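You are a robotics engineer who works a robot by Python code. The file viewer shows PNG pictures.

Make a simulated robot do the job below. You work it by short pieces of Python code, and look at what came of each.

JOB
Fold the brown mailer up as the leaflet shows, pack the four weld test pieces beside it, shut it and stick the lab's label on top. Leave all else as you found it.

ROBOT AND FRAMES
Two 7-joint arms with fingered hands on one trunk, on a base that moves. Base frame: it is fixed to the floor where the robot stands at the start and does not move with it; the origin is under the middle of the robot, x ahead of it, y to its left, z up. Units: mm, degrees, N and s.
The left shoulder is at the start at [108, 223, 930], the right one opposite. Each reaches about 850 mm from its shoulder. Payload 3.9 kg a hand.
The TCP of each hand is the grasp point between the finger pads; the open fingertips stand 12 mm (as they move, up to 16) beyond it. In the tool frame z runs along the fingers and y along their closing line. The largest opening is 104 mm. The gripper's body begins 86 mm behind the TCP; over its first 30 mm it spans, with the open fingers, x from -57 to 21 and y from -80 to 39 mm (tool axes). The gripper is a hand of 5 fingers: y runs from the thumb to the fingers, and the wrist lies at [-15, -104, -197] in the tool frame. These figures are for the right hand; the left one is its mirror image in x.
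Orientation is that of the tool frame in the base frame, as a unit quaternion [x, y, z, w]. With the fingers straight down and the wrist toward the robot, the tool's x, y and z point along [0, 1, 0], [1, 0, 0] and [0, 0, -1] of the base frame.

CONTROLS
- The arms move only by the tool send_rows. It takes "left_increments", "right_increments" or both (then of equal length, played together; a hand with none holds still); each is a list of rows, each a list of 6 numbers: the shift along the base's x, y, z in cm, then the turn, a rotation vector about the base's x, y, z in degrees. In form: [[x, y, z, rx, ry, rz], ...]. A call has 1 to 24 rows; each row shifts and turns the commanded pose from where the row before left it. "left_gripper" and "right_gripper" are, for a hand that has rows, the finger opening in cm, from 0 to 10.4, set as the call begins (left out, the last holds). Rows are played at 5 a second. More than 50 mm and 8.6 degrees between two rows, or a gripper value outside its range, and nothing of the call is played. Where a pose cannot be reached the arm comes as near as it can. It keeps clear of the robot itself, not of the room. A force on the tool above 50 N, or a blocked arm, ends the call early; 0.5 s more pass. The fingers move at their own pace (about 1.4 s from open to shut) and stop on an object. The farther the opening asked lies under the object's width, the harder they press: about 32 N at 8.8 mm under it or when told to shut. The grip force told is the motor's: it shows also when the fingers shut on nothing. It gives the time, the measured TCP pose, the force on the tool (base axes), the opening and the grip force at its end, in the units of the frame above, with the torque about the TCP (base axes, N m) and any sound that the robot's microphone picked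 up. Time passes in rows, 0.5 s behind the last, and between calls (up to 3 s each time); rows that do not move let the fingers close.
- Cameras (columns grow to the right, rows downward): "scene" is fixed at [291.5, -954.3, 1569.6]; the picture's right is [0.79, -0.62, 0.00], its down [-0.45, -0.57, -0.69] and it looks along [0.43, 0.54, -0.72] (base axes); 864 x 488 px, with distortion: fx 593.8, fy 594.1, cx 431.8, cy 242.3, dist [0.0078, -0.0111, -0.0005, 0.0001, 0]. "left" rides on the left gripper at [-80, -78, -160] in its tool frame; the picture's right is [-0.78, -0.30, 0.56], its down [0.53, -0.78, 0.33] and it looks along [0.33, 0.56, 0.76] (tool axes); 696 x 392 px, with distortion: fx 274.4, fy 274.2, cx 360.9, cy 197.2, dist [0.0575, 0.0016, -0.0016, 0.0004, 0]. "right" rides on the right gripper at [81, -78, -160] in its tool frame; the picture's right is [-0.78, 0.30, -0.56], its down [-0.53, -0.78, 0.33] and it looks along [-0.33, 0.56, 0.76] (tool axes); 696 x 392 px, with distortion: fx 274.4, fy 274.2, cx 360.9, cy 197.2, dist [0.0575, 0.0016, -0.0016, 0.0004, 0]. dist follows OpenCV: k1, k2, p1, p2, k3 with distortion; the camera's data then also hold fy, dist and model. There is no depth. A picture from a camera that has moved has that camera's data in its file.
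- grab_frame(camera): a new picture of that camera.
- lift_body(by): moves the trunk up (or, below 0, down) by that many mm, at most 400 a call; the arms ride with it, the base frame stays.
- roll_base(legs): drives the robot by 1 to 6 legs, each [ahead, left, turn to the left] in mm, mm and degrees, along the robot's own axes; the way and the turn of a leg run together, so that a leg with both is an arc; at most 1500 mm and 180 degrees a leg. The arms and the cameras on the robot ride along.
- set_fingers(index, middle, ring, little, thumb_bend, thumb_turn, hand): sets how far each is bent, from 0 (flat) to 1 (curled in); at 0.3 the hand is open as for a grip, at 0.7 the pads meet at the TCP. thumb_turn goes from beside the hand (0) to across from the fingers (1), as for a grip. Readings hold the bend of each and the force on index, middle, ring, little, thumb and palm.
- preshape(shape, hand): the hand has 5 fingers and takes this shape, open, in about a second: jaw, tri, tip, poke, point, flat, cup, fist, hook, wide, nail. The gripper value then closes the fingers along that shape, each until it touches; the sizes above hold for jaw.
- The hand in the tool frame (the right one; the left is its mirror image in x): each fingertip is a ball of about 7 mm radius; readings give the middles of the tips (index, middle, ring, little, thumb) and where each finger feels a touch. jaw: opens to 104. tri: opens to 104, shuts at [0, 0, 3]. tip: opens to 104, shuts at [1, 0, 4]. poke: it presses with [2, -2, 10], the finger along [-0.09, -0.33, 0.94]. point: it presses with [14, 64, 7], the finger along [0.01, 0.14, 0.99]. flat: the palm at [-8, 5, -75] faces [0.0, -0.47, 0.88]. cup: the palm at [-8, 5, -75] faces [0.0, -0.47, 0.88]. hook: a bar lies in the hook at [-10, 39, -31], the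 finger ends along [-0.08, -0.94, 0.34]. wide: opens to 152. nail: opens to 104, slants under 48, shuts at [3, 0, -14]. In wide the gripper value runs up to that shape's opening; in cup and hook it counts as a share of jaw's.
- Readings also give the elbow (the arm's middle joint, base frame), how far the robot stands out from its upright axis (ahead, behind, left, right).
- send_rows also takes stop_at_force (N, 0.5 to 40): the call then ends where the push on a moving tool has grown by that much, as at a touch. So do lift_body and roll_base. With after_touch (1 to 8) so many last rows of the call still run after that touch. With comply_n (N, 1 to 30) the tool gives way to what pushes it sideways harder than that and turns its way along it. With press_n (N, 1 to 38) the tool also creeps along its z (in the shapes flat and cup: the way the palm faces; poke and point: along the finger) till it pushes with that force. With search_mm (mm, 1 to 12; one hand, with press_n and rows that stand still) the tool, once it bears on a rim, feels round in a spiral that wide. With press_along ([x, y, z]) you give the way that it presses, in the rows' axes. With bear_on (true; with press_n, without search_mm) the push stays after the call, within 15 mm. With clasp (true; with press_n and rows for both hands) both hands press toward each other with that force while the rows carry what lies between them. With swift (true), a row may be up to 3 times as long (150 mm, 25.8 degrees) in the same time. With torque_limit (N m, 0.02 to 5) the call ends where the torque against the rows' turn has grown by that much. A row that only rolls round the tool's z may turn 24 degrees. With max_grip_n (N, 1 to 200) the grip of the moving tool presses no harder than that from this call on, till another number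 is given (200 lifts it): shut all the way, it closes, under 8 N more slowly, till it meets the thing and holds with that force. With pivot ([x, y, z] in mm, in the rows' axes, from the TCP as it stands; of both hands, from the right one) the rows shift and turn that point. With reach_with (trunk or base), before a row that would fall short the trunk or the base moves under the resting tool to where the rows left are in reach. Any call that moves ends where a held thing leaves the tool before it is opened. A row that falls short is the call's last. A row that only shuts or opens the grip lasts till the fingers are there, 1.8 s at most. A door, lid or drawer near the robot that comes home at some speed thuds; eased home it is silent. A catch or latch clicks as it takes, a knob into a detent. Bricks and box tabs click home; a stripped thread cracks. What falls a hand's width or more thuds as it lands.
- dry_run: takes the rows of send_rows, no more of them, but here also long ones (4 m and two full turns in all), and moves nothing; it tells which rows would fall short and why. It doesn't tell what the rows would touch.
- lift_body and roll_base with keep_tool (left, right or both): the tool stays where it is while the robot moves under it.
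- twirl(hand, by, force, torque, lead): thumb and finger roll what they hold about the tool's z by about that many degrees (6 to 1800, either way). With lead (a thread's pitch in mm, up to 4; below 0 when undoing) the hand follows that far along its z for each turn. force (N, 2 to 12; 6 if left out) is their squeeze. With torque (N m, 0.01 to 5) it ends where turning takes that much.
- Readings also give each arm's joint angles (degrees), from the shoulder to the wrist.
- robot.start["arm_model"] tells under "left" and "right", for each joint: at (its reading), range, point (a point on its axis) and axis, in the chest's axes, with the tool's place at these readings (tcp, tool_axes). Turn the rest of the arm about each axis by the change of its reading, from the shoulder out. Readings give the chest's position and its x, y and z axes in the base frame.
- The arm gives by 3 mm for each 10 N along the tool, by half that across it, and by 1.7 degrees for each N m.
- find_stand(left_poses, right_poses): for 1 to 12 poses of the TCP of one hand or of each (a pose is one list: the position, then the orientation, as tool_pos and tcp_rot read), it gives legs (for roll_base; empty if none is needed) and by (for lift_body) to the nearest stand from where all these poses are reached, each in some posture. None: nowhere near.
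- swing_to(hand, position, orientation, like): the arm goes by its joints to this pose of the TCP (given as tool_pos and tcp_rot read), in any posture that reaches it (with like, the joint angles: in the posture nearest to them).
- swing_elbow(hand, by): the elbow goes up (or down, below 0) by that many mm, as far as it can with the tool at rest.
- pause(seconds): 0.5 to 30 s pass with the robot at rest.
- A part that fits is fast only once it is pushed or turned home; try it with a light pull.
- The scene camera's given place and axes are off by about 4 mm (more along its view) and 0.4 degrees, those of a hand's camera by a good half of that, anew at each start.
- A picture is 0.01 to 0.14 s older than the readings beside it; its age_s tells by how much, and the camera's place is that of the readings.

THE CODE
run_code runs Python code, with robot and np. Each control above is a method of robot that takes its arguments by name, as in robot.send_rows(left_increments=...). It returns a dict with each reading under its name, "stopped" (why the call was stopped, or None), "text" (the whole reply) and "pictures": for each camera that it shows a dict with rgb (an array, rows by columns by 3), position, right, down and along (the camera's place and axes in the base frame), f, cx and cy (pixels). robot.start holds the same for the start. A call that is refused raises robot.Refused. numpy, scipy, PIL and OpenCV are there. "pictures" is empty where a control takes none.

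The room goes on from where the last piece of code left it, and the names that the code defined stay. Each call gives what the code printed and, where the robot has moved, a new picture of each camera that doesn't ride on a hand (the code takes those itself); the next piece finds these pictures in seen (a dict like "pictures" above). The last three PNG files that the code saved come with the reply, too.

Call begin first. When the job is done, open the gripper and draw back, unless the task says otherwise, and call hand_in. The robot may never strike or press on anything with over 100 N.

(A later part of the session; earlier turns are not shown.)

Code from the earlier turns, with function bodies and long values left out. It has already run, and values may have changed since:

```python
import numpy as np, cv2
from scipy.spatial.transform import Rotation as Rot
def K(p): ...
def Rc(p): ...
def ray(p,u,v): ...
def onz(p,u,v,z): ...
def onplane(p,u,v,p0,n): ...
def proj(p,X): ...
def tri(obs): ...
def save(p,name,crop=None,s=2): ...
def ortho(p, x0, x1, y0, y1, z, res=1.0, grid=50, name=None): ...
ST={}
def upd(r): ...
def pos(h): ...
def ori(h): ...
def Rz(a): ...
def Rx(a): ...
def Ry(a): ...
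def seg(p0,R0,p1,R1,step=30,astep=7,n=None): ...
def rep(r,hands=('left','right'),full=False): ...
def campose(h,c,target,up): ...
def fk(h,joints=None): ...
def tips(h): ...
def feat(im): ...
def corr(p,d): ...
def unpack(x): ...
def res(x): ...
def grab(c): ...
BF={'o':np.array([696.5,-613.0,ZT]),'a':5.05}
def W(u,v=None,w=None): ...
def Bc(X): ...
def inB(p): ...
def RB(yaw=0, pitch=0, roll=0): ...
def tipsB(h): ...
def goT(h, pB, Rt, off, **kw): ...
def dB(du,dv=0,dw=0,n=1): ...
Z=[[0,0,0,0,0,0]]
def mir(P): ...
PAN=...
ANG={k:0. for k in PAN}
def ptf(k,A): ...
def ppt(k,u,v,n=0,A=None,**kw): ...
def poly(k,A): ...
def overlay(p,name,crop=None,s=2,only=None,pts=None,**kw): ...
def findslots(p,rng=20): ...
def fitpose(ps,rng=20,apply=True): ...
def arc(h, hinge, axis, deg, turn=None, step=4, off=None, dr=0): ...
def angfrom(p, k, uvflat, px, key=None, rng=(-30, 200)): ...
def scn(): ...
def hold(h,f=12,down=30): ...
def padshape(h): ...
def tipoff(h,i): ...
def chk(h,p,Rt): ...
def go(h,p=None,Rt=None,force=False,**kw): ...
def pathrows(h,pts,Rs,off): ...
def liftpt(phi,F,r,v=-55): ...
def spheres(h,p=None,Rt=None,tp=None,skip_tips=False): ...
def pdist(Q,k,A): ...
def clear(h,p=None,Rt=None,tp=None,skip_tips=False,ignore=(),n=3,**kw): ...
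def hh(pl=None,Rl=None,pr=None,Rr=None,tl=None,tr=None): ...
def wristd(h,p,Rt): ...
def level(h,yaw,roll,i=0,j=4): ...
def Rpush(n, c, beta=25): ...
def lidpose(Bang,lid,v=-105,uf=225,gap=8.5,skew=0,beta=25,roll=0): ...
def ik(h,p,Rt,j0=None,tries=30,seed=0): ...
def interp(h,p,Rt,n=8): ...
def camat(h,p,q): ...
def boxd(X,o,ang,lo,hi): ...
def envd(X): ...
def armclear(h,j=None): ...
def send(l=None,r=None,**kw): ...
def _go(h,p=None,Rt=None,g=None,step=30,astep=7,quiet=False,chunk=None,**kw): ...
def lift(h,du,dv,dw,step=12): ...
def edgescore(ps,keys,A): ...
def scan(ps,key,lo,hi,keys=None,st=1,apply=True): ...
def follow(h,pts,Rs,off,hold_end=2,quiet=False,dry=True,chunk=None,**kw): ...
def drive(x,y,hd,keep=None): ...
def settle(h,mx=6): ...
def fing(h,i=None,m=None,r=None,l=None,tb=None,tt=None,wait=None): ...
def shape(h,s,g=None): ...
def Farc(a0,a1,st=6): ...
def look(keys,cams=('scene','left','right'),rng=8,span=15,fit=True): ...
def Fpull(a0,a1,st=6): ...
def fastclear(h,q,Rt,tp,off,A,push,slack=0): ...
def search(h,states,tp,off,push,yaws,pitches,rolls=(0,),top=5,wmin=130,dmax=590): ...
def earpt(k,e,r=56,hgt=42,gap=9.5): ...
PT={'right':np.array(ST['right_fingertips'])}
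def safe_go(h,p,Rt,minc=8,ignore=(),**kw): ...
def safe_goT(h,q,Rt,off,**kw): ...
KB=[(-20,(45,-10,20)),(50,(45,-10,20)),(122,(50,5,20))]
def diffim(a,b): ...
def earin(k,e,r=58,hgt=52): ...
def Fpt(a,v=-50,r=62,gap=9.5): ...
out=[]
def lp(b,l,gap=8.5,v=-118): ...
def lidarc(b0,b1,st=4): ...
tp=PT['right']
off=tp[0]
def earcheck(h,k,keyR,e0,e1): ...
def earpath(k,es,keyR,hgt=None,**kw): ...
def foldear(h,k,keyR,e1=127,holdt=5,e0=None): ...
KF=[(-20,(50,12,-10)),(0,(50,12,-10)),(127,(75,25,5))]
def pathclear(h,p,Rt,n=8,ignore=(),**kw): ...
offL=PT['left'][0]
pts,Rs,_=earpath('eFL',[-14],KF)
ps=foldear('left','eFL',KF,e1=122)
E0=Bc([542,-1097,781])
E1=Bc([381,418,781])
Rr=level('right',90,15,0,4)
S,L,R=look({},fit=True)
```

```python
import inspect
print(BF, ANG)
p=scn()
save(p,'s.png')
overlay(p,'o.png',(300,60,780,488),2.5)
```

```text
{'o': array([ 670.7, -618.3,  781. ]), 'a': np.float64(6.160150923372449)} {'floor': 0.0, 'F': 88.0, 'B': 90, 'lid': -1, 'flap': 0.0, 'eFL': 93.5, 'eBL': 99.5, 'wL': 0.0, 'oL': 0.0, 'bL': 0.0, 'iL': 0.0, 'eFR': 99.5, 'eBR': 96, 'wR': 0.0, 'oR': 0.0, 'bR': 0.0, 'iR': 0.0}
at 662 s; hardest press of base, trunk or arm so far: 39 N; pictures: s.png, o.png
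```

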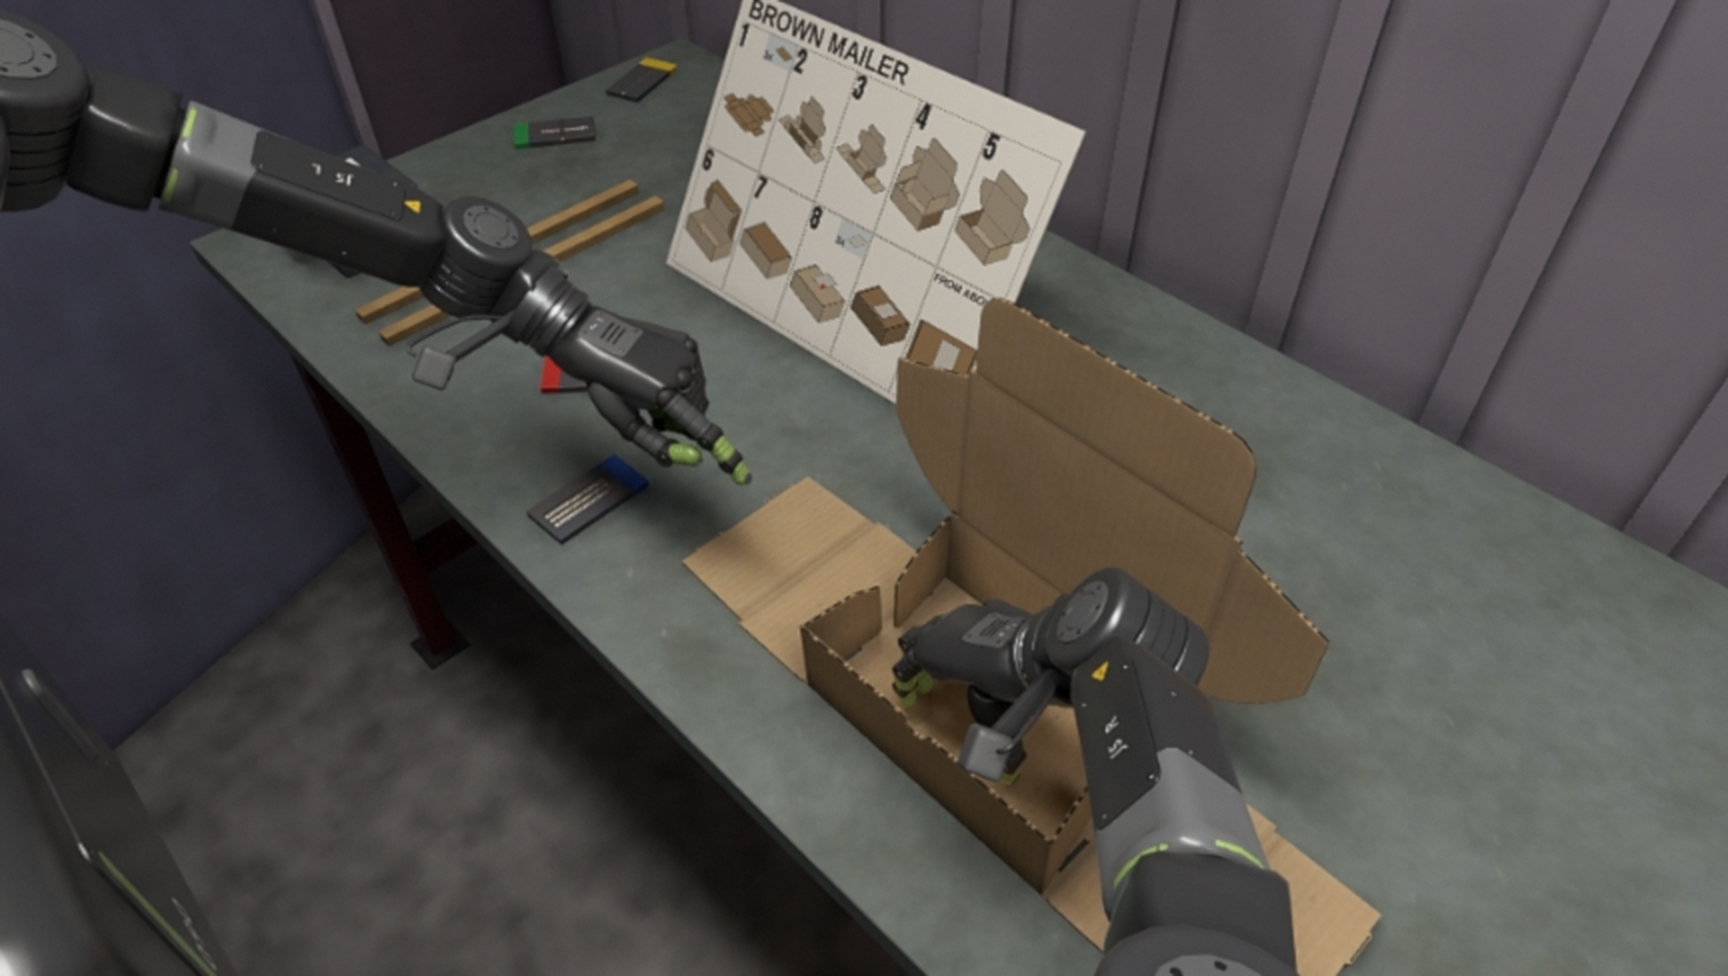

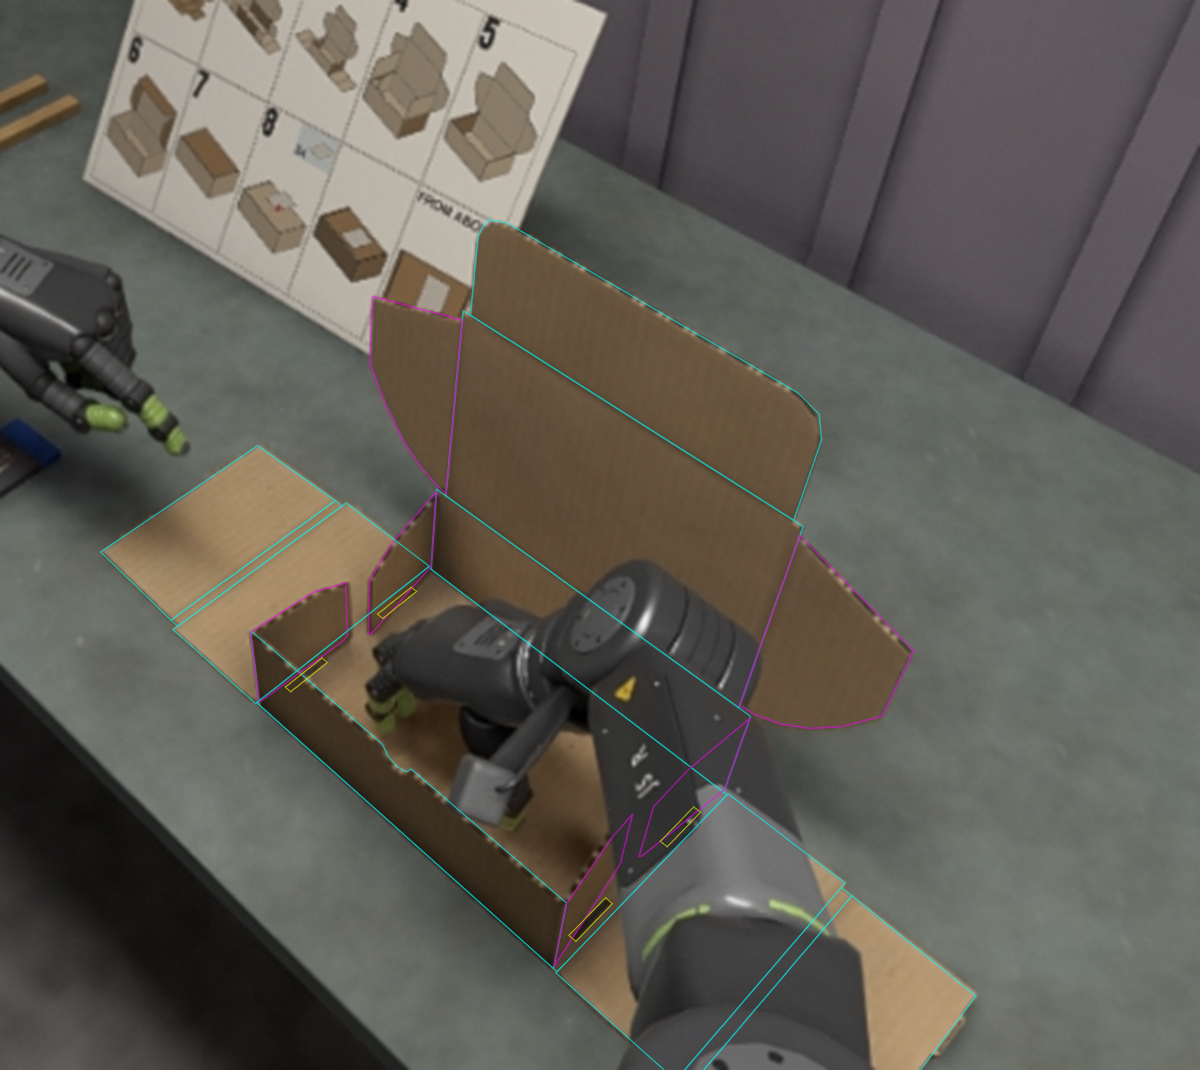

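```python
Rr=level('right',90,15,0,4)
for u in (-50,-60,-66):
    print(u,clear('right',W(u,0,22),Rr,n=4), Bc(W(u,0,22)+Rr.apply(np.array(ST['right_fingertips'])))[[0,1,4]].round(1).tolist())
print(wristd('right',W(-66-125,0,22),Rr), chk('right',W(-66-125,0,22),Rr))
safe_go('right',W(-52,0,22),Rr,minc=2,step=10,astep=4)
print(tipsB('right'), clear('right'))
overlay(scn(),'o.png',(300,60,780,488),2.5);
```

```text
-50 [(7, 'floor', 'tip'), (8, 'table', 'tip'), (14, 'lid', 'wrist'), (15, 'wR', 'wrist')] [[-57.1, 47.0, 19.5], [-40.9, 47.2, 15.5], [-51.5, -48.1, 19.5]]
-60 [(6, 'F', 'tip'), (7, 'floor', 'tip'), (8, 'table', 'tip'), (24, 'lid', 'wrist')] [[-67.1, 47.0, 19.5], [-50.9, 47.2, 15.5], [-61.5, -48.1, 19.5]]
-66 [(0, 'F', 'tip'), (7, 'floor', 'tip'), (8, 'table', 'tip'), (30, 'lid', 'wrist')] [[-73.1, 47.0, 19.5], [-56.9, 47.2, 15.5], [-67.5, -48.1, 19.5]]
469 every row is in reach
right fingertips at the last pose, as now bent (base frame): [[470.0, -591.0, 801.0], [486.0, -589.0, 796.0], [503.0, -586.0, 796.0], [522.0, -585.0, 805.0], [486.0, -685.0, 800.0]]
[[-58.2  49.3  19.6]
 [-42.   49.5  15.5]
 [-25.   50.8  14.6]
 [ -5.4  49.4  24.3]
 [-52.7 -45.8  19.3]] [(7, 'floor', 'tip'), (8, 'table', 'tip'), (15, 'F', 'tip')]
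at 663 s; hardest press of base, trunk or arm so far: 39 N; pictures: scene, o.png
```

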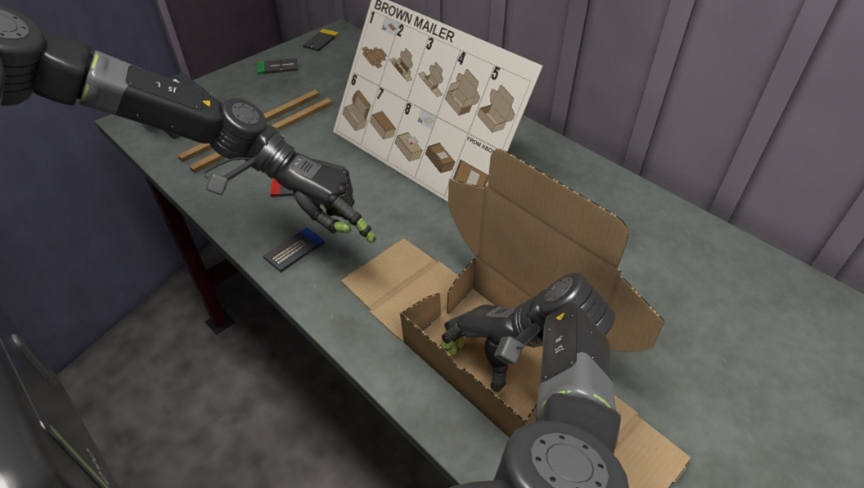

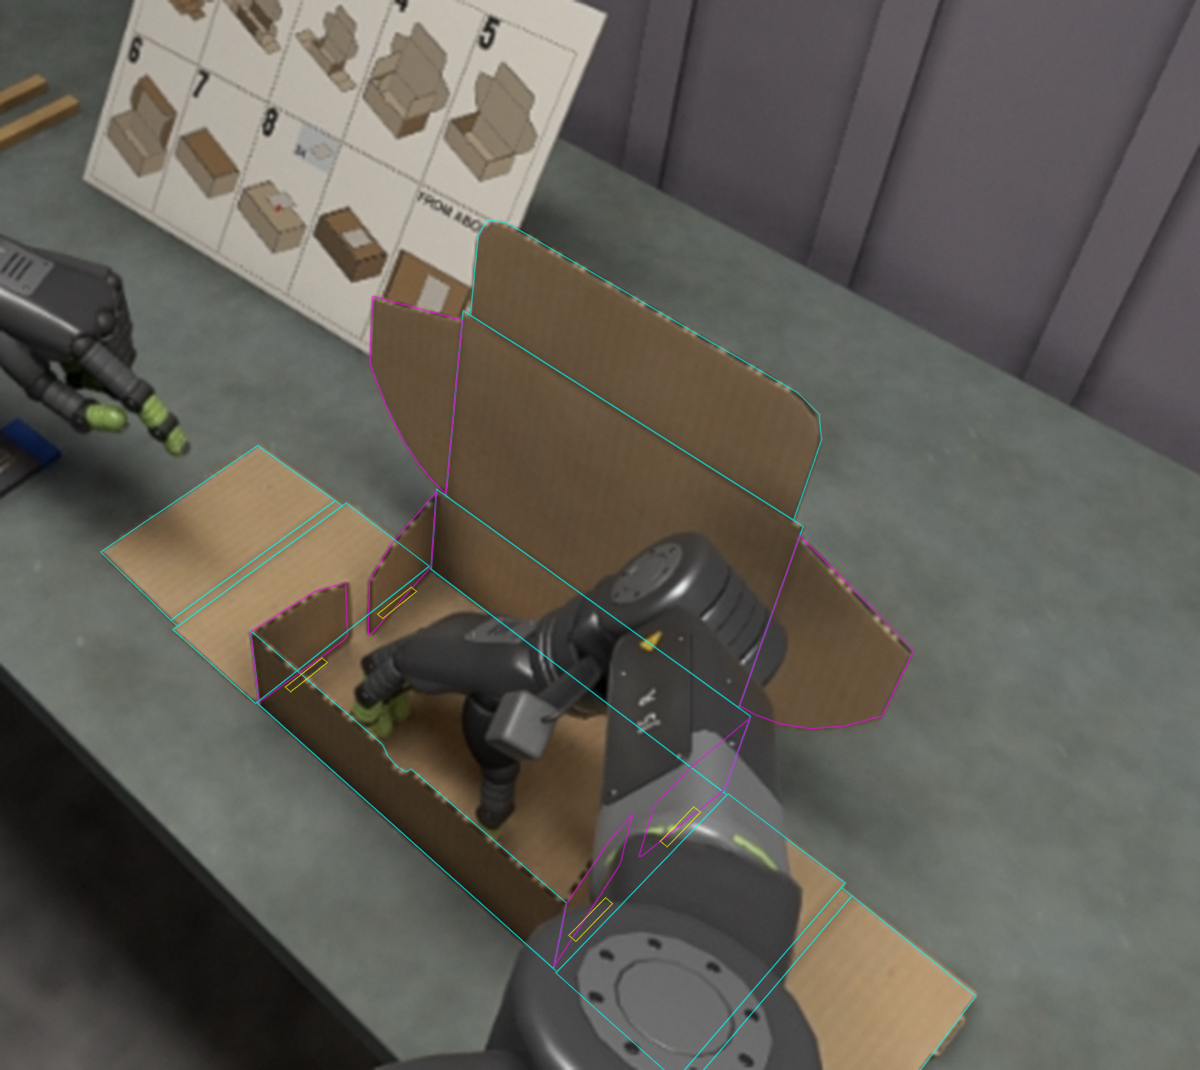

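```python
Rr=Rz(-3.3)*ori('right')
go('right',W(-58,-2,21),Rr,quiet=True,step=5); print(tipsB('right')[[0,4]])
r=send(r=dB(-70,0,0,14),stop_at_force=4)
print(tipsB('right')[[0,4]])
t=tipsB('right')[[0,4]].mean(0); du=t[0]-7-1.5+79; print(du)
BF['o']=W(du,0,0)
overlay(scn(),'o.png',(250,60,730,488),2.5);
```

```text
[[-61.8  44.   17.5]
 [-61.6 -51.3  17.6]]
t=667 stopped=None
  right pos [ 543.  -634.9  802.5] F [-0.3 -0.6 -1.3] gap 81.6 gf 0.2 ff [0.2, 0.1, 0.0, 0.0, 0.1, 0.0]
  TEXT: right joints allow a turn about the tool's z of: [30.0, -80.0] | hardest press of base, trunk or arm so far: 39 N | stops so far: 3
[[-133.1   44.5   19. ]
 [-133.   -50.7   19.1]]
-62.556905524738085
at 667 s; hardest press of base, trunk or arm so far: 39 N; pictures: scene, o.png
```

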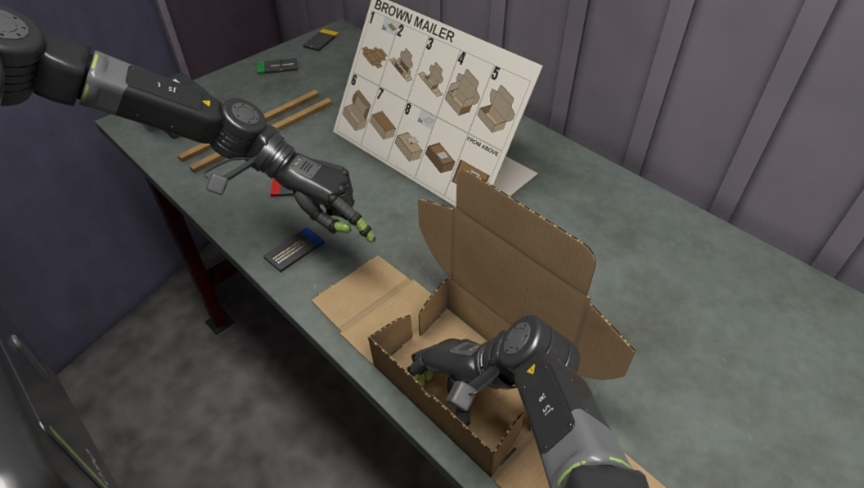

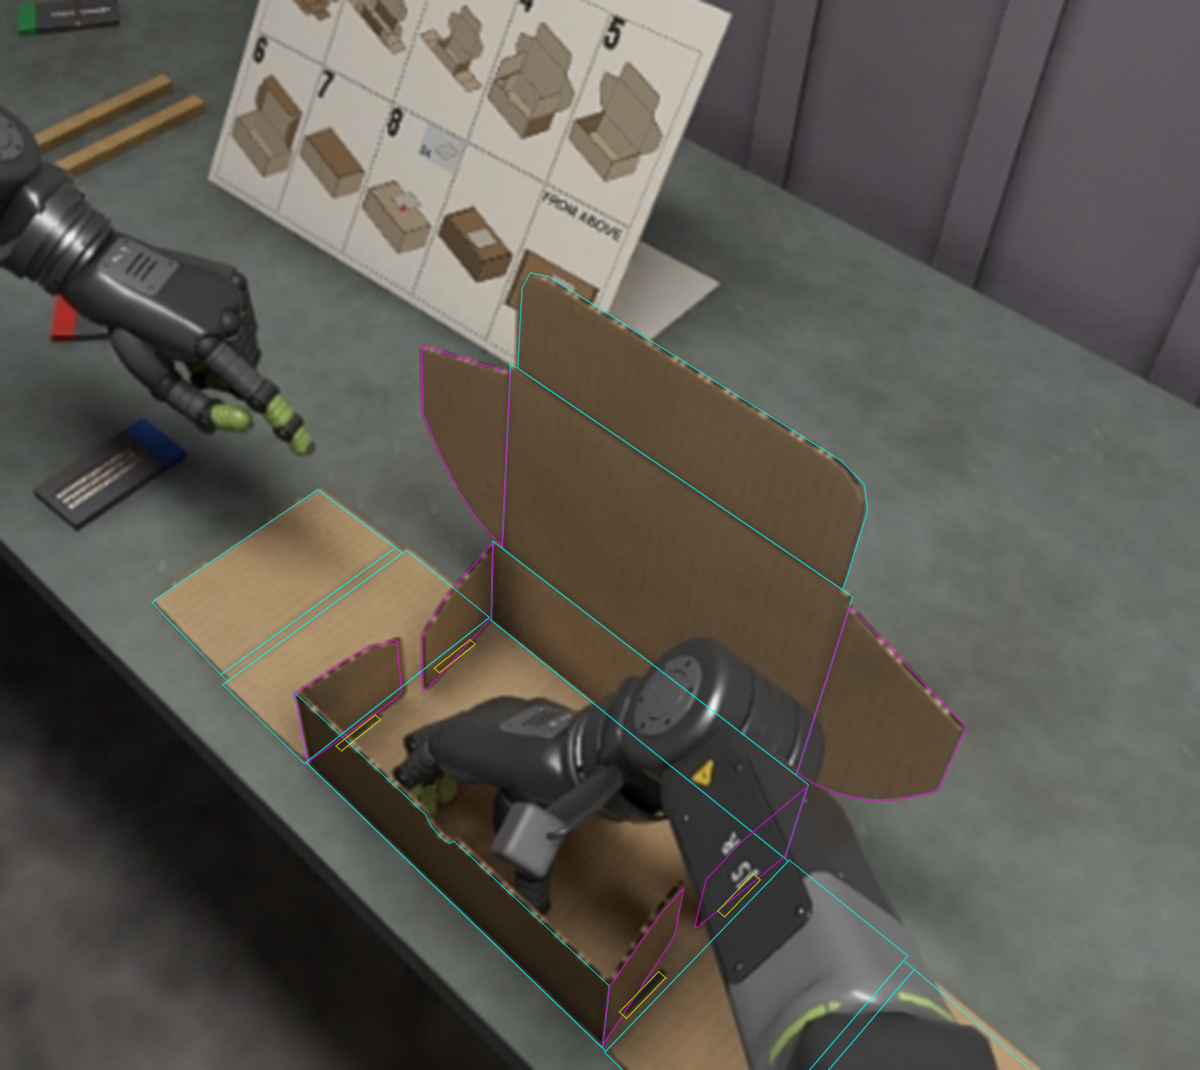

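```python
r=send(r=dB(-63,0,0,13),stop_at_force=4)
t=tipsB('right')[[0,4]].mean(0); du=t[0]-7-1.5+79; print(du)
BF['o']=W(du,0,0)
def fitedge(ps,keys,rng=6,arng=2,apply=True):
    o0=BF['o'].copy(); a0=BF['a']
    def sc(x):
        BF['o']=o0+Rz(a0).apply([x[0],x[1],0]); BF['a']=a0+x[2]; s=edgescore(ps,keys,ANG); BF['o']=o0.copy(); BF['a']=a0; return s
    best=(sc([0,0,0]),np.zeros(3)); s0=best[0]
    g=np.linspace(-rng,rng,max(5,int(rng/1.5)*2+1))
    for a in np.linspace(-arng,arng,max(3,int(arng)*2+1)):
        for u in g:
            for v in g:
                s=sc([u,v,a])
                if s>best[0]: best=(s,np.array([u,v,a]))
    from scipy.optimize import minimize
    m=minimize(lambda x:-sc(x),best[1],method='Nelder-Mead',options=dict(initial_simplex=best[1]+np.vstack([np.zeros(3),np.diag([1,1,.4])]),xatol=.1,fatol=1e-3))
    print('fitedge',m.x.round(1),'score %.2f from %.2f'%(-m.fun,s0))
    if apply: BF['o']=o0+Rz(a0).apply([m.x[0],m.x[1],0]); BF['a']=a0+m.x[2]
    return m.x
ps=[grab(c) for c in ('scene','left','right')]
fitedge(ps,list(PAN),4,1); print(BF)
overlay(ps[0],'o.png',(250,60,730,488),2.5); overlay(ps[1],'l.png',(0,0,696,392),2);
```

```text
t=670 stopped=None
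  right pos [ 480.9 -642.   802.6] F [ 0.3 -0.1  0.3] gap 81.6 gf 0.1 ff [0.1, 0.0, 0.0, 0.0, 0.2, 0.1]
  TEXT: right joints allow a turn about the tool's z of: [20.0, -330.0] | hardest press of base, trunk or arm so far: 39 N | stops so far: 3
-62.50331055644949
fitedge [ 0.   0.3 -0.2] score 0.28 from 0.27
{'o': array([ 546.3, -631.5,  781. ]), 'a': np.float64(5.959652873024433)}
at 670 s; hardest press of base, trunk or arm so far: 39 N; pictures: scene, o.png, l.png
```

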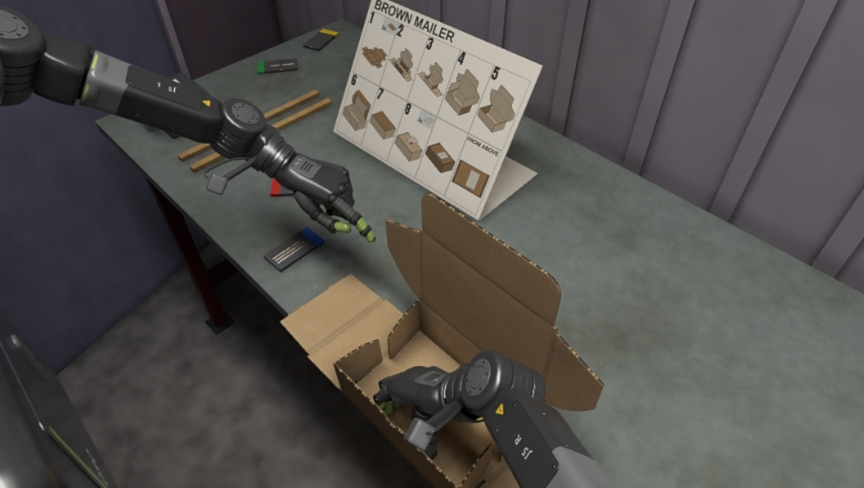

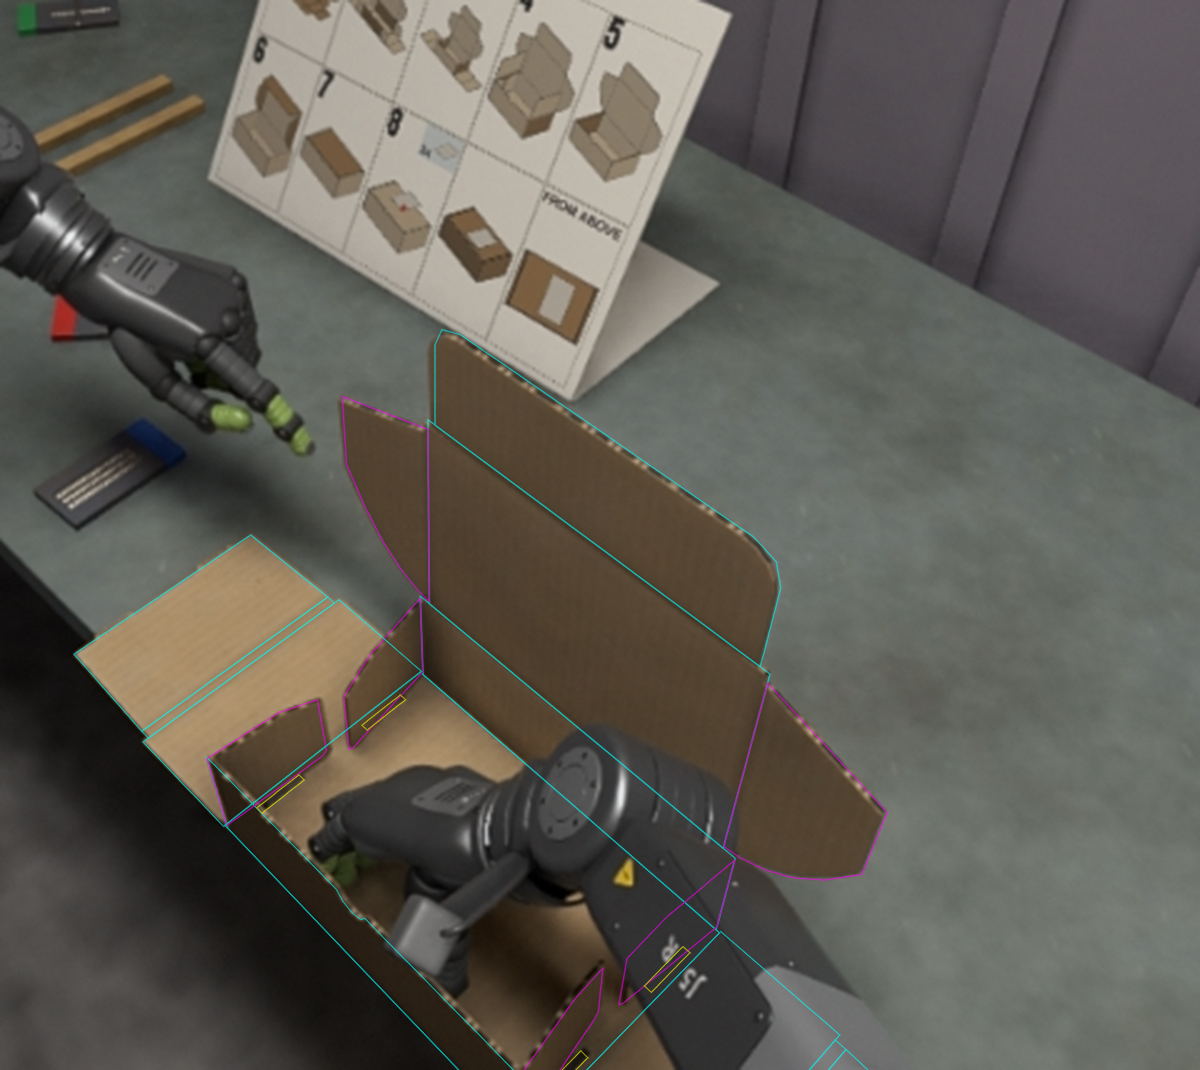

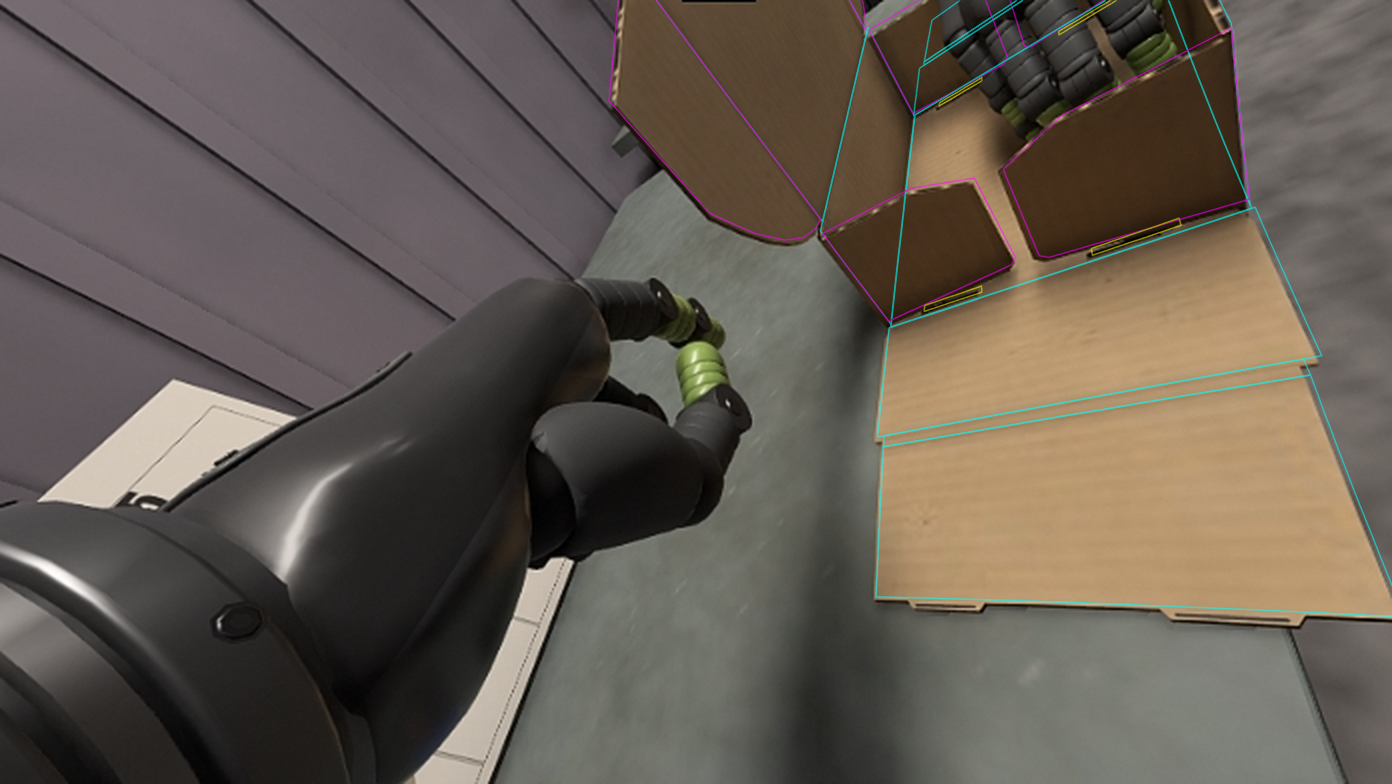

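```python
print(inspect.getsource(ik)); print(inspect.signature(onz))
for uv in [(1290/2,632/2),(1338/2,778/2)]: print(Bc(onz(ps[1],*uv,781)))
for uv in [(250+88/2.5,60+637/2.5),(250+5/2.5,60+545/2.5)]: print(Bc(onz(ps[0],*uv,781)))
go('right',W(-30,-20,26),ori('right'),quiet=True,step=10)
send(r=Z*2,rg=6.0,quiet=True); settle('right')
Rr=level('right',90,0,0,4)
safe_go('right',W(-12,-45,26),Rr,minc=4,step=10,astep=4)
print(tipsB('right'),clear('right'))
```

```text
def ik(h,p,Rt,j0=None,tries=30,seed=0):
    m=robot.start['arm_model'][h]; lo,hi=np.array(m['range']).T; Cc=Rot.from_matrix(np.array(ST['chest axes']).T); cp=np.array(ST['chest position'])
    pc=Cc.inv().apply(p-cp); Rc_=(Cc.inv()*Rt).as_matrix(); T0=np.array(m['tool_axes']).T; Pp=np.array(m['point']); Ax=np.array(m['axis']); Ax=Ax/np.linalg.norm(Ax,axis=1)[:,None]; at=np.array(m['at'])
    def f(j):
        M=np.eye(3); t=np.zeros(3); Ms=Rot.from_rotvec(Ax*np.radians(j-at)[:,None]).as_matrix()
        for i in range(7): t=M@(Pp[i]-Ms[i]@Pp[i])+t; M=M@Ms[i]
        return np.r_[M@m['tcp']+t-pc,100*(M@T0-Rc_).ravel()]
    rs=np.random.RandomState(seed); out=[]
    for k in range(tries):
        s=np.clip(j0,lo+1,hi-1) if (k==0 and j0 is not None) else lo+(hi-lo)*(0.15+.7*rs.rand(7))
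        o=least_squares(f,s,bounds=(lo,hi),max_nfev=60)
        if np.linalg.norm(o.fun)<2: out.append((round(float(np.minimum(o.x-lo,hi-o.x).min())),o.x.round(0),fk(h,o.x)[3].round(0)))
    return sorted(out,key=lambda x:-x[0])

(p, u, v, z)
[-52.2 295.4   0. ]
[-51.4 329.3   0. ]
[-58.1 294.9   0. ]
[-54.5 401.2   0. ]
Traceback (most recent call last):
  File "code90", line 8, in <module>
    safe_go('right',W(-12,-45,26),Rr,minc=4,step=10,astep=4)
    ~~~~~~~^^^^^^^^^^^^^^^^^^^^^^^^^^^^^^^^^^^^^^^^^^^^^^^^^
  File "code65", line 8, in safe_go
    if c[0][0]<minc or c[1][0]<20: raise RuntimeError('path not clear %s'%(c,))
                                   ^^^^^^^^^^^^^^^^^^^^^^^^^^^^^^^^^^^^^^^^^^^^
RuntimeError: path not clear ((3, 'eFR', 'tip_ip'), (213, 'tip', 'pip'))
at 674 s; hardest press of base, trunk or arm so far: 39 N; pictures: scene
```

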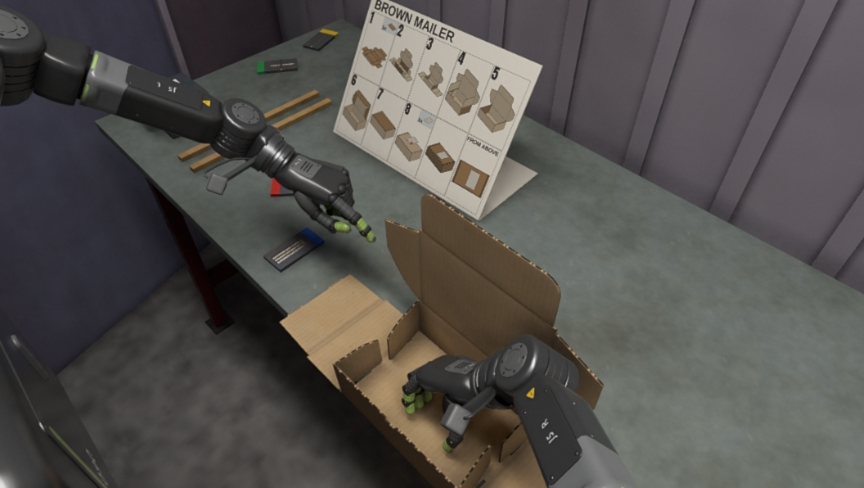

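```python
for q in [(-12,-37,26),(-5,-37,26),(0,-37,26),(-5,-37,14)]: print(q,clear('right',W(q),Rr,n=4,ignore=('floor','table')))
safe_go('right',W(-8,-37,26),Rr,minc=4,step=10,astep=4)
hold('right',25,20)
def Rdir(f,psi):
    # tool z along f (blank frame); psi=0: tool y up-most; psi>0 rolls about f (right-handed)
    f=np.array(f,float); f/=np.linalg.norm(f); y=np.array([0,0,1.])-f*f[2]; y/=np.linalg.norm(y)
    return Rz(BF['a'])*Rot.from_rotvec(f*np.radians(psi))*Rot.from_matrix(np.array([np.cross(y,f),y,f]).T)
def fdir(yaw,pit): return (Rz(yaw)*Ry(pit)).apply([1,0,0])
def clr2(h,q,Rt,tp,off,A,push):
    p=W(q)-Rt.apply(off); X,rad,nm=spheres(h,p,Rt,tp); Q=Bc(X); best=(999,'','')
    near=np.linalg.norm(Q-np.array(q),axis=1)
    for k in PAN:
        d=pdist(Q,k,A)-rad
        if k in push: d=np.where(near<3,99,np.where(near<30,d+8,d))
        i=np.argmin(d); best=min(best,(float(d[i]),k,nm[i]))
    for k,v in envd(X).items():
        d=v-rad-(15 if k!='table' else 0)
        if k=='table': d=np.where(near<30,d+12,d)
        i=np.argmin(d); best=min(best,(float(d[i]),k,nm[i]))
    o='left' if h=='right' else 'right'; a,ra,na=spheres(o); D=np.linalg.norm(X[:,None]-a[None],axis=2)-rad[:,None]-ra[None]; best=min(best,(float(D.min())-10,'otherhand',nm[D.min(1).argmin()]))
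    return best,wristd(h,p,Rt),Bc(p+Rt.apply([-15 if h=='right' else 15,-104,-197]))
tp=np.array(ST['left_fingertips']); off=tp[0]
states=[(ppt('oL',-68,186,-8.5,oL=a),dict(ANG,oL=a)) for a in (0,30,60,90)]
out=[]
for yaw in (-40,-20,0,20):
  for pit in (-15,0,15):
    for psi in range(-180,1,30):
        Rt=Rdir(fdir(yaw,pit),psi); rs=[clr2('left',q,Rt,tp,off,A,['oL']) for q,A in states]
        c=min(r[0] for r in rs); out.append((round(c[0]),(yaw,pit,psi),c[1:],[r[1] for r in rs],rs[0][2].round()))
for o in sorted(out,key=lambda x:-x[0])[:40]: print(o)
```

```text
(-12, -37, 26) [(11, 'eFR', 'tip_ip'), (20, 'eBR', 'tip_ip'), (27, 'wR', 'wrist'), (32, 'lid', 'wrist')]
(-5, -37, 26) [(10, 'eFR', 'tip_ip'), (17, 'eBR', 'tip_ip'), (20, 'wR', 'wrist'), (26, 'lid', 'wrist')]
(0, -37, 26) [(11, 'eFR', 'tip_ip'), (15, 'eBR', 'tip_ip'), (15, 'wR', 'wrist'), (21, 'lid', 'wrist')]
(-5, -37, 14) [(8, 'eFR', 'tm'), (16, 'eBR', 'tm'), (20, 'wR', 'wrist'), (25, 'lid', 'wrist')]
Traceback (most recent call last):
  File "code91", line 3, in <module>
    safe_go('right',W(-8,-37,26),Rr,minc=4,step=10,astep=4)
    ~~~~~~~^^^^^^^^^^^^^^^^^^^^^^^^^^^^^^^^^^^^^^^^^^^^^^^^
  File "code65", line 8, in safe_go
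    if c[0][0]<minc or c[1][0]<20: raise RuntimeError('path not clear %s'%(c,))
                                   ^^^^^^^^^^^^^^^^^^^^^^^^^^^^^^^^^^^^^^^^^^^^
RuntimeError: path not clear ((2, 'wR', 'wrist'), (211, 'tip', 'pip'))
at 674 s; hardest press of base, trunk or arm so far: 39 N; pictures: none, as the robot has not moved
```

```python
go('right',W(-30,-22,26),Rr,quiet=True,step=10,astep=4)
safe_go('right',W(-10,-37,26),Rr,minc=4,step=10,astep=4)
hold('right',25,20)
def Rdir(f,psi):
    f=np.array(f,float); f/=np.linalg.norm(f); y=np.array([0,0,1.])-f*f[2]; y/=np.linalg.norm(y)
    return Rz(BF['a'])*Rot.from_rotvec(f*np.radians(psi))*Rot.from_matrix(np.array([np.cross(y,f),y,f]).T)
def fdir(yaw,pit): return (Rz(yaw)*Ry(pit)).apply([1,0,0])
def clr2(h,q,Rt,tp,off,A,push):
    p=W(q)-Rt.apply(off); X,rad,nm=spheres(h,p,Rt,tp); Q=Bc(X); best=(999,'','')
    near=np.linalg.norm(Q-np.array(q),axis=1)
    for k in PAN:
        d=pdist(Q,k,A)-rad
        if k in push: d=np.where(near<3,99,np.where(near<30,d+8,d))
        i=np.argmin(d); best=min(best,(float(d[i]),k,nm[i]))
    for k,v in envd(X).items():
        d=v-rad-(15 if k!='table' else 0)
        if k=='table': d=np.where(near<30,d+12,d)
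        i=np.argmin(d); best=min(best,(float(d[i]),k,nm[i]))
    o='left' if h=='right' else 'right'; a,ra,na=spheres(o); D=np.linalg.norm(X[:,None]-a[None],axis=2)-rad[:,None]-ra[None]; best=min(best,(float(D.min())-10,'otherhand',nm[D.min(1).argmin()]))
    return best,wristd(h,p,Rt),Bc(p+Rt.apply([-15 if h=='right' else 15,-104,-197]))
tp=np.array(ST['left_fingertips']); off=tp[0]
states=[(ppt('oL',-68,186,-8.5,oL=a),dict(ANG,oL=a)) for a in (0,30,60,90)]
out=[]
for yaw in (-40,-20,0,20):
  for pit in (-15,0,15):
    for psi in range(-180,1,30):
        Rt=Rdir(fdir(yaw,pit),psi); rs=[clr2('left',q,Rt,tp,off,A,['oL']) for q,A in states]
        c=min(r[0] for r in rs); out.append((round(c[0]),(yaw,pit,psi),c[1:],[r[1] for r in rs],rs[0][2].round()))
for o in sorted(out,key=lambda x:-x[0])[:40]: print(o)
```

```text
t=680 stopped=None
  right pos [ 540.  -669.7  796.2] F [-1.5 -3.7 26.6] gap 61.5 gf 0.0 ff [10.7, 2.1, 0.1, 0.0, 13.8, 0.1]
  TEXT: right joints allow a turn about the tool's z of: [10.0, -340.0] | hardest press of base, trunk or arm so far: 39 N | stops so far: 3
[[-16.2  -1.   11.9]
 [  1.   -0.4  11.5]
 [ 16.7   0.   15. ]
 [ 30.8   2.5  27. ]
 [-10.2 -76.3  12.2]]
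(4, (-40, -15, -150), ('eFL', 'tip'), [374, 344, 321, 316], array([-310.,  247.,   68.]))
(4, (-40, -15, -120), ('eFL', 'tip'), [444, 414, 393, 391], array([-328.,  197.,   -1.]))
(4, (-40, -15, -90), ('eFL', 'tip'), [532, 501, 481, 478], array([-316.,  176.,  -86.]))
(4, (-40, -15, -60), ('eFL', 'tip'), [611, 581, 559, 554], array([-277.,  191., -163.]))
(4, (-40, -15, -30), ('eFL', 'tip'), [668, 637, 614, 606], array([-220.,  237., -212.]))
(4, (-40, 0, -120), ('eFL', 'tip'), [396, 366, 347, 347], array([-321.,  191.,   52.]))
(4, (-40, 0, -90), ('eFL', 'tip'), [480, 449, 429, 427], array([-327.,  185.,  -36.]))
(4, (-40, 0, -60), ('eFL', 'tip'), [557, 526, 504, 498], array([-303.,  213., -115.]))
(4, (-40, 0, -30), ('eFL', 'tip'), [613, 581, 557, 547], array([-257.,  268., -166.]))
(4, (-40, 15, -120), ('eFL', 'tip'), [357, 329, 313, 316], array([-305.,  177.,  101.]))
(4, (-40, 15, -90), ('eFL', 'tip'), [430, 399, 380, 379], array([-327.,  185.,   17.]))
(4, (-40, 15, -60), ('eFL', 'tip'), [499, 468, 445, 439], array([-319.,  227.,  -60.]))
(4, (-40, 15, -30), ('eFL', 'tip'), [552, 520, 495, 484], array([-283.,  290., -109.]))
(4, (-40, 15, 0), ('bL', 'mid'), [579, 548, 521, 507], array([-229.,  358., -117.]))
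(4, (-20, -15, -180), ('eFL', 'tip'), [345, 315, 294, 291], array([-298.,  239.,  103.]))
(4, (-20, -15, -150), ('eFL', 'tip'), [390, 361, 345, 348], array([-316.,  161.,   68.]))
(4, (-20, -15, -120), ('eFL', 'tip'), [471, 443, 429, 433], array([-316.,  107.,   -1.]))
(4, (-20, -15, 0), ('eFL', 'tip'), [681, 650, 626, 617], array([-197.,  263., -220.]))
(4, (-20, 0, -180), ('eFL', 'tip'), [308, 280, 264, 264], array([-263.,  227.,  160.]))
(4, (-20, 0, -150), ('eFL', 'tip'), [349, 323, 310, 316], array([-291.,  152.,  123.]))
(4, (-20, 0, -120), ('eFL', 'mid'), [426, 399, 387, 393], array([-308.,  104.,   52.]))
(4, (-20, 0, -90), ('eFL', 'mid'), [507, 479, 464, 468], array([-311.,   97.,  -35.]))
(4, (-20, 0, -60), ('eFL', 'tip'), [574, 544, 525, 525], array([-298.,  131., -115.]))
(4, (-20, 0, -30), ('eFL', 'tip'), [614, 583, 561, 556], array([-274.,  198., -166.]))
(4, (-20, 0, 0), ('eFL', 'tip'), [624, 593, 568, 558], array([-244.,  280., -174.]))
(4, (-20, 15, -150), ('bL', 'mid'), [331, 308, 300, 309], array([-253.,  138.,  170.]))
(4, (-20, 15, -60), ('eFL', 'tip'), [516, 486, 469, 469], array([-318.,  138.,  -60.]))
(4, (-20, 15, -30), ('eFL', 'tip'), [551, 520, 498, 493], array([-306.,  210., -109.]))
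(4, (-20, 15, 0), ('eFL', 'tip'), [561, 529, 504, 493], array([-278.,  293., -117.]))
(4, (0, 15, 0), ('eFL', 'mid'), [559, 528, 506, 500], array([-302.,  215., -117.]))
(3, (-40, 0, -150), ('bL', 'mid'), [330, 301, 282, 280], array([-289.,  230.,  123.]))
(3, (-20, -15, -90), ('eFL', 'mid'), [558, 529, 513, 515], array([-297.,   92.,  -86.]))
(3, (-20, 15, -120), ('eFL', 'mid'), [392, 368, 358, 367], array([-287.,   97.,  101.]))
(3, (-20, 15, -90), ('eFL', 'mid'), [460, 433, 419, 425], array([-311.,   97.,   17.]))
(3, (0, -15, -180), ('eFL', 'mid'), [362, 334, 320, 325], array([-302.,  158.,  103.]))
(3, (0, 0, 0), ('eFL', 'mid'), [622, 591, 568, 562], array([-266.,  214., -174.]))
(2, (-40, -15, -180), ('bL', 'mid'), [356, 326, 301, 290], array([-266.,  315.,  103.]))
(2, (-40, 0, 0), ('table', 'pip'), [639, 608, 582, 569], array([-201.,  335., -174.]))
(2, (-20, -15, -30), ('oL', 'pip'), [671, 641, 619, 614], array([-229.,  182., -212.]))
(2, (-20, 15, -180), ('bL', 'mid'), [300, 277, 266, 271], array([-216.,  210.,  206.]))
at 680 s; hardest press of base, trunk or arm so far: 39 N; pictures: scene
```

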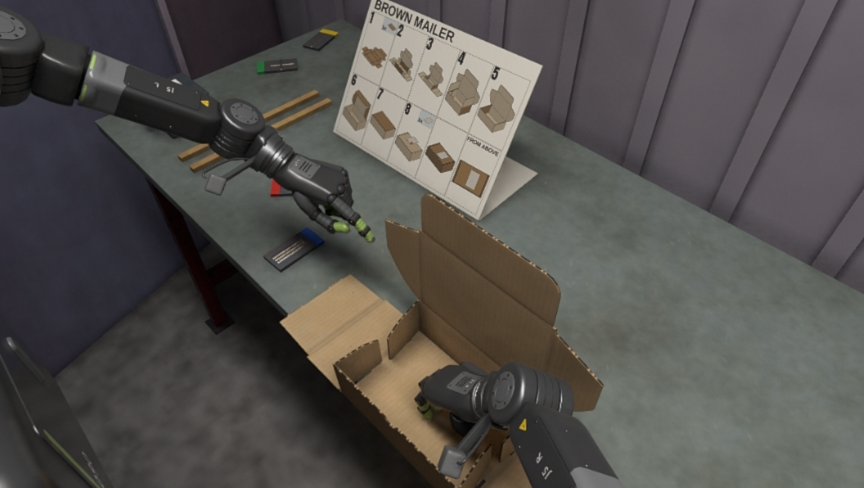

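```python
h='left'
for c in [(-40,0,-90),(-40,0,-120),(-40,15,-90),(-40,15,-120),(-40,0,-60),(-40,15,-60),(-20,0,-90),(-20,0,-120),(-20,15,-60),(-55,0,-90),(-55,0,-120),(-55,15,-90)]:
    Rt=Rdir(fdir(*c[:2]),c[2]); p0=W(states[0][0])-Rt.apply(off)
    s=ik(h,p0,Rt,ST[h+'_joint angles'],tries=5)
    print(c,chk(h,p0,Rt)[:260].replace('\n',' '),s[:1])
```

```text
(-40, 0, -90) every row is in reach left fingertips at the last pose, as now bent (base frame): [[460.0, -452.0, 774.0], [373.0, -478.0, 751.0], [366.0, -477.0, 736.0], [364.0, -474.0, 724.0], [419.0, -463.0, 779.0]] [(46, array([ -4.,  29., -68.,  88.,  84.,  69.,  32.]), array([  85., -259.,  914.]))]
(-40, 0, -120) every row is in reach left fingertips at the last pose, as now bent (base frame): [[459.0, -452.0, 774.0], [372.0, -480.0, 789.0], [361.0, -485.0, 778.0], [355.0, -487.0, 767.0], [423.0, -458.0, 795.0]] [(34, array([  8.,  39., -84., 110., 115.,  71.,  39.]), array([ 137., -203.,  946.]))]
(-40, 15, -90) every row is in reach left fingertips at the last pose, as now bent (base frame): [[459.0, -452.0, 774.0], [369.0, -476.0, 766.0], [359.0, -473.0, 753.0], [354.0, -468.0, 743.0], [420.0, -465.0, 786.0]] [(42, array([ -8.,  32., -64., 102.,  99.,  63.,   9.]), array([  69., -241.,  925.]))]
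(-40, 15, -120) every row is in reach left fingertips at the last pose, as now bent (base frame): [[459.0, -452.0, 775.0], [376.0, -482.0, 804.0], [363.0, -486.0, 795.0], [355.0, -486.0, 785.0], [428.0, -461.0, 802.0]] [(25, array([ -1.,  37., -68., 119., 131.,  68.,  10.]), array([  99., -217.,  936.]))]
(-40, 0, -60) every row is in reach left fingertips at the last pose, as now bent (base frame): [[460.0, -451.0, 774.0], [385.0, -460.0, 719.0], [383.0, -453.0, 705.0], [383.0, -445.0, 695.0], [421.0, -461.0, 763.0]] [(38, array([ -4.,  20., -58.,  63.,  55.,  77.,  33.]), array([  91., -305.,  896.]))]
(-40, 15, -60) every row is in reach left fingertips at the last pose, as now bent (base frame): [[460.0, -451.0, 775.0], [375.0, -453.0, 737.0], [369.0, -444.0, 724.0], [368.0, -434.0, 716.0], [419.0, -460.0, 771.0]] [(52, array([ -9.,  29., -57.,  83.,  67.,  62.,  13.]), array([  62., -259.,  917.]))]
(-20, 0, -90) every row is in reach left fingertips at the last pose, as now bent (base frame): [[460.0, -452.0, 774.0], [387.0, -506.0, 751.0], [381.0, -507.0, 736.0], [377.0, -505.0, 724.0], [426.0, -476.0, 779.0]] [(32, array([ -5.,  14., -63.,  80.,  88.,  83.,  25.]), array([  89., -339.,  888.]))]
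(-20, 0, -120) every row is in reach left fingertips at the last pose, as now bent (base frame): [[459.0, -453.0, 774.0], [386.0, -509.0, 790.0], [378.0, -517.0, 778.0], [373.0, -521.0, 767.0], [427.0, -471.0, 795.0]] [(35, array([ -3.,  21., -67., 102., 111.,  80.,  31.]), array([  92., -298.,  898.]))]
(-20, 15, -60) every row is in reach left fingertips at the last pose, as now bent (base frame): [[460.0, -451.0, 775.0], [381.0, -482.0, 737.0], [372.0, -475.0, 724.0], [368.0, -467.0, 716.0], [424.0, -473.0, 771.0]] [(38, array([ -8.,  16., -58.,  78.,  77.,  77.,   0.]), array([  69., -326.,  893.]))]
(-55, 0, -90) every row is in reach left fingertips at the last pose, as now bent (base frame): [[459.0, -452.0, 774.0], [368.0, -455.0, 751.0], [362.0, -452.0, 736.0], [360.0, -448.0, 724.0], [417.0, -452.0, 779.0]] [(54, array([ -2.,  38., -70.,  90.,  75.,  59.,  44.]), array([  92., -211.,  941.]))]
(-55, 0, -120) every row is in reach left fingertips at the last pose, as now bent (base frame): [[459.0, -451.0, 775.0], [367.0, -455.0, 790.0], [355.0, -457.0, 778.0], [349.0, -457.0, 767.0], [422.0, -447.0, 795.0]] [(33, array([ 15.,  50., -91., 111., 110.,  58.,  47.]), array([ 152., -156.,  990.]))]
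(-55, 15, -90) every row is in reach left fingertips at the last pose, as now bent (base frame): [[460.0, -451.0, 774.0], [367.0, -451.0, 766.0], [358.0, -446.0, 753.0], [355.0, -440.0, 743.0], [420.0, -454.0, 785.0]] [(40, array([  9.,  46., -85., 104., 101.,  62.,  20.]), array([ 134., -174.,  970.]))]
at 680 s; hardest press of base, trunk or arm so far: 39 N; pictures: scene
```

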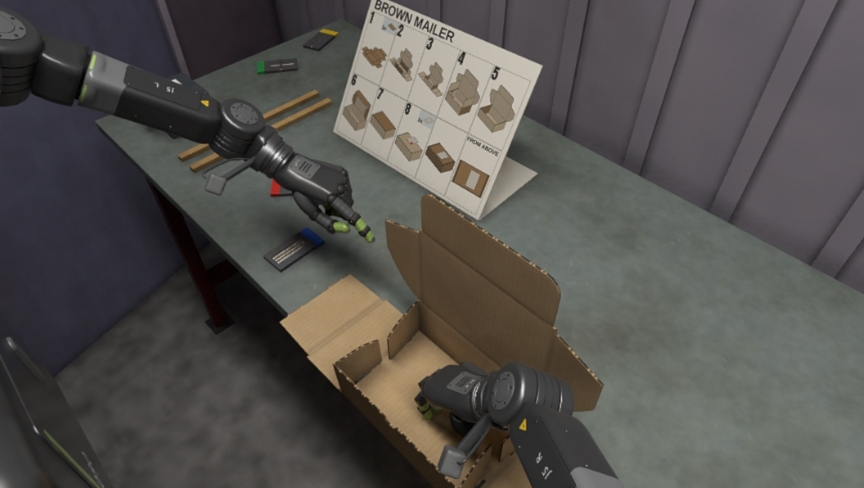

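```python
h='left'; Rl=Rdir(fdir(-40,-3),-90); off=tipoff('left',0)
safe_goT(h,(-60,300,150),ori(h),off)
safe_goT(h,(-120,250,150),Rl,off)
print(ST['left_joint angles'],ST['left_elbow'],armclear(h))
goT(h,(-115,190,40),Rl,off,quiet=True)
goT(h,(-105,188,-16),Rl,off,step=15)
print(tipsB('left'),ST['right_force'])
ps=[grab(c) for c in ('scene','left')]
overlay(ps[0],'o.png',(150,160,630,488),2.5); overlay(ps[1],'l.png',(0,0,696,392),2,pts=tipsB('left')[[0,4]]);
```

```text
[23.8, 51.8, -111.7, 126.0, 96.6, 99.9, 20.4] [175.3, -145.6, 1010.4] [(275, 'table'), (424, 'disp')]
t=692 stopped=None
  left pos [ 385.6 -507.4  752. ] F [ 0.  -0.5  0. ] gap 0.0 gf 0.1 ff [0.1, 0.0, 0.1, 0.0, 0.1, 0.0]
  TEXT: left joints allow a turn about the tool's z of: [220.0, -110.0] | hardest press of base, trunk or arm so far: 39 N | stops so far: 3
[[-106.5  188.5  -15.5]
 [-195.   171.   -42.2]
 [-200.2  172.1  -56.7]
 [-202.7  174.6  -69.6]
 [-149.5  181.8  -12.4]] [-1.4, -1.2, 24.6]
at 692 s; hardest press of base, trunk or arm so far: 39 N; pictures: scene, o.png, l.png
```

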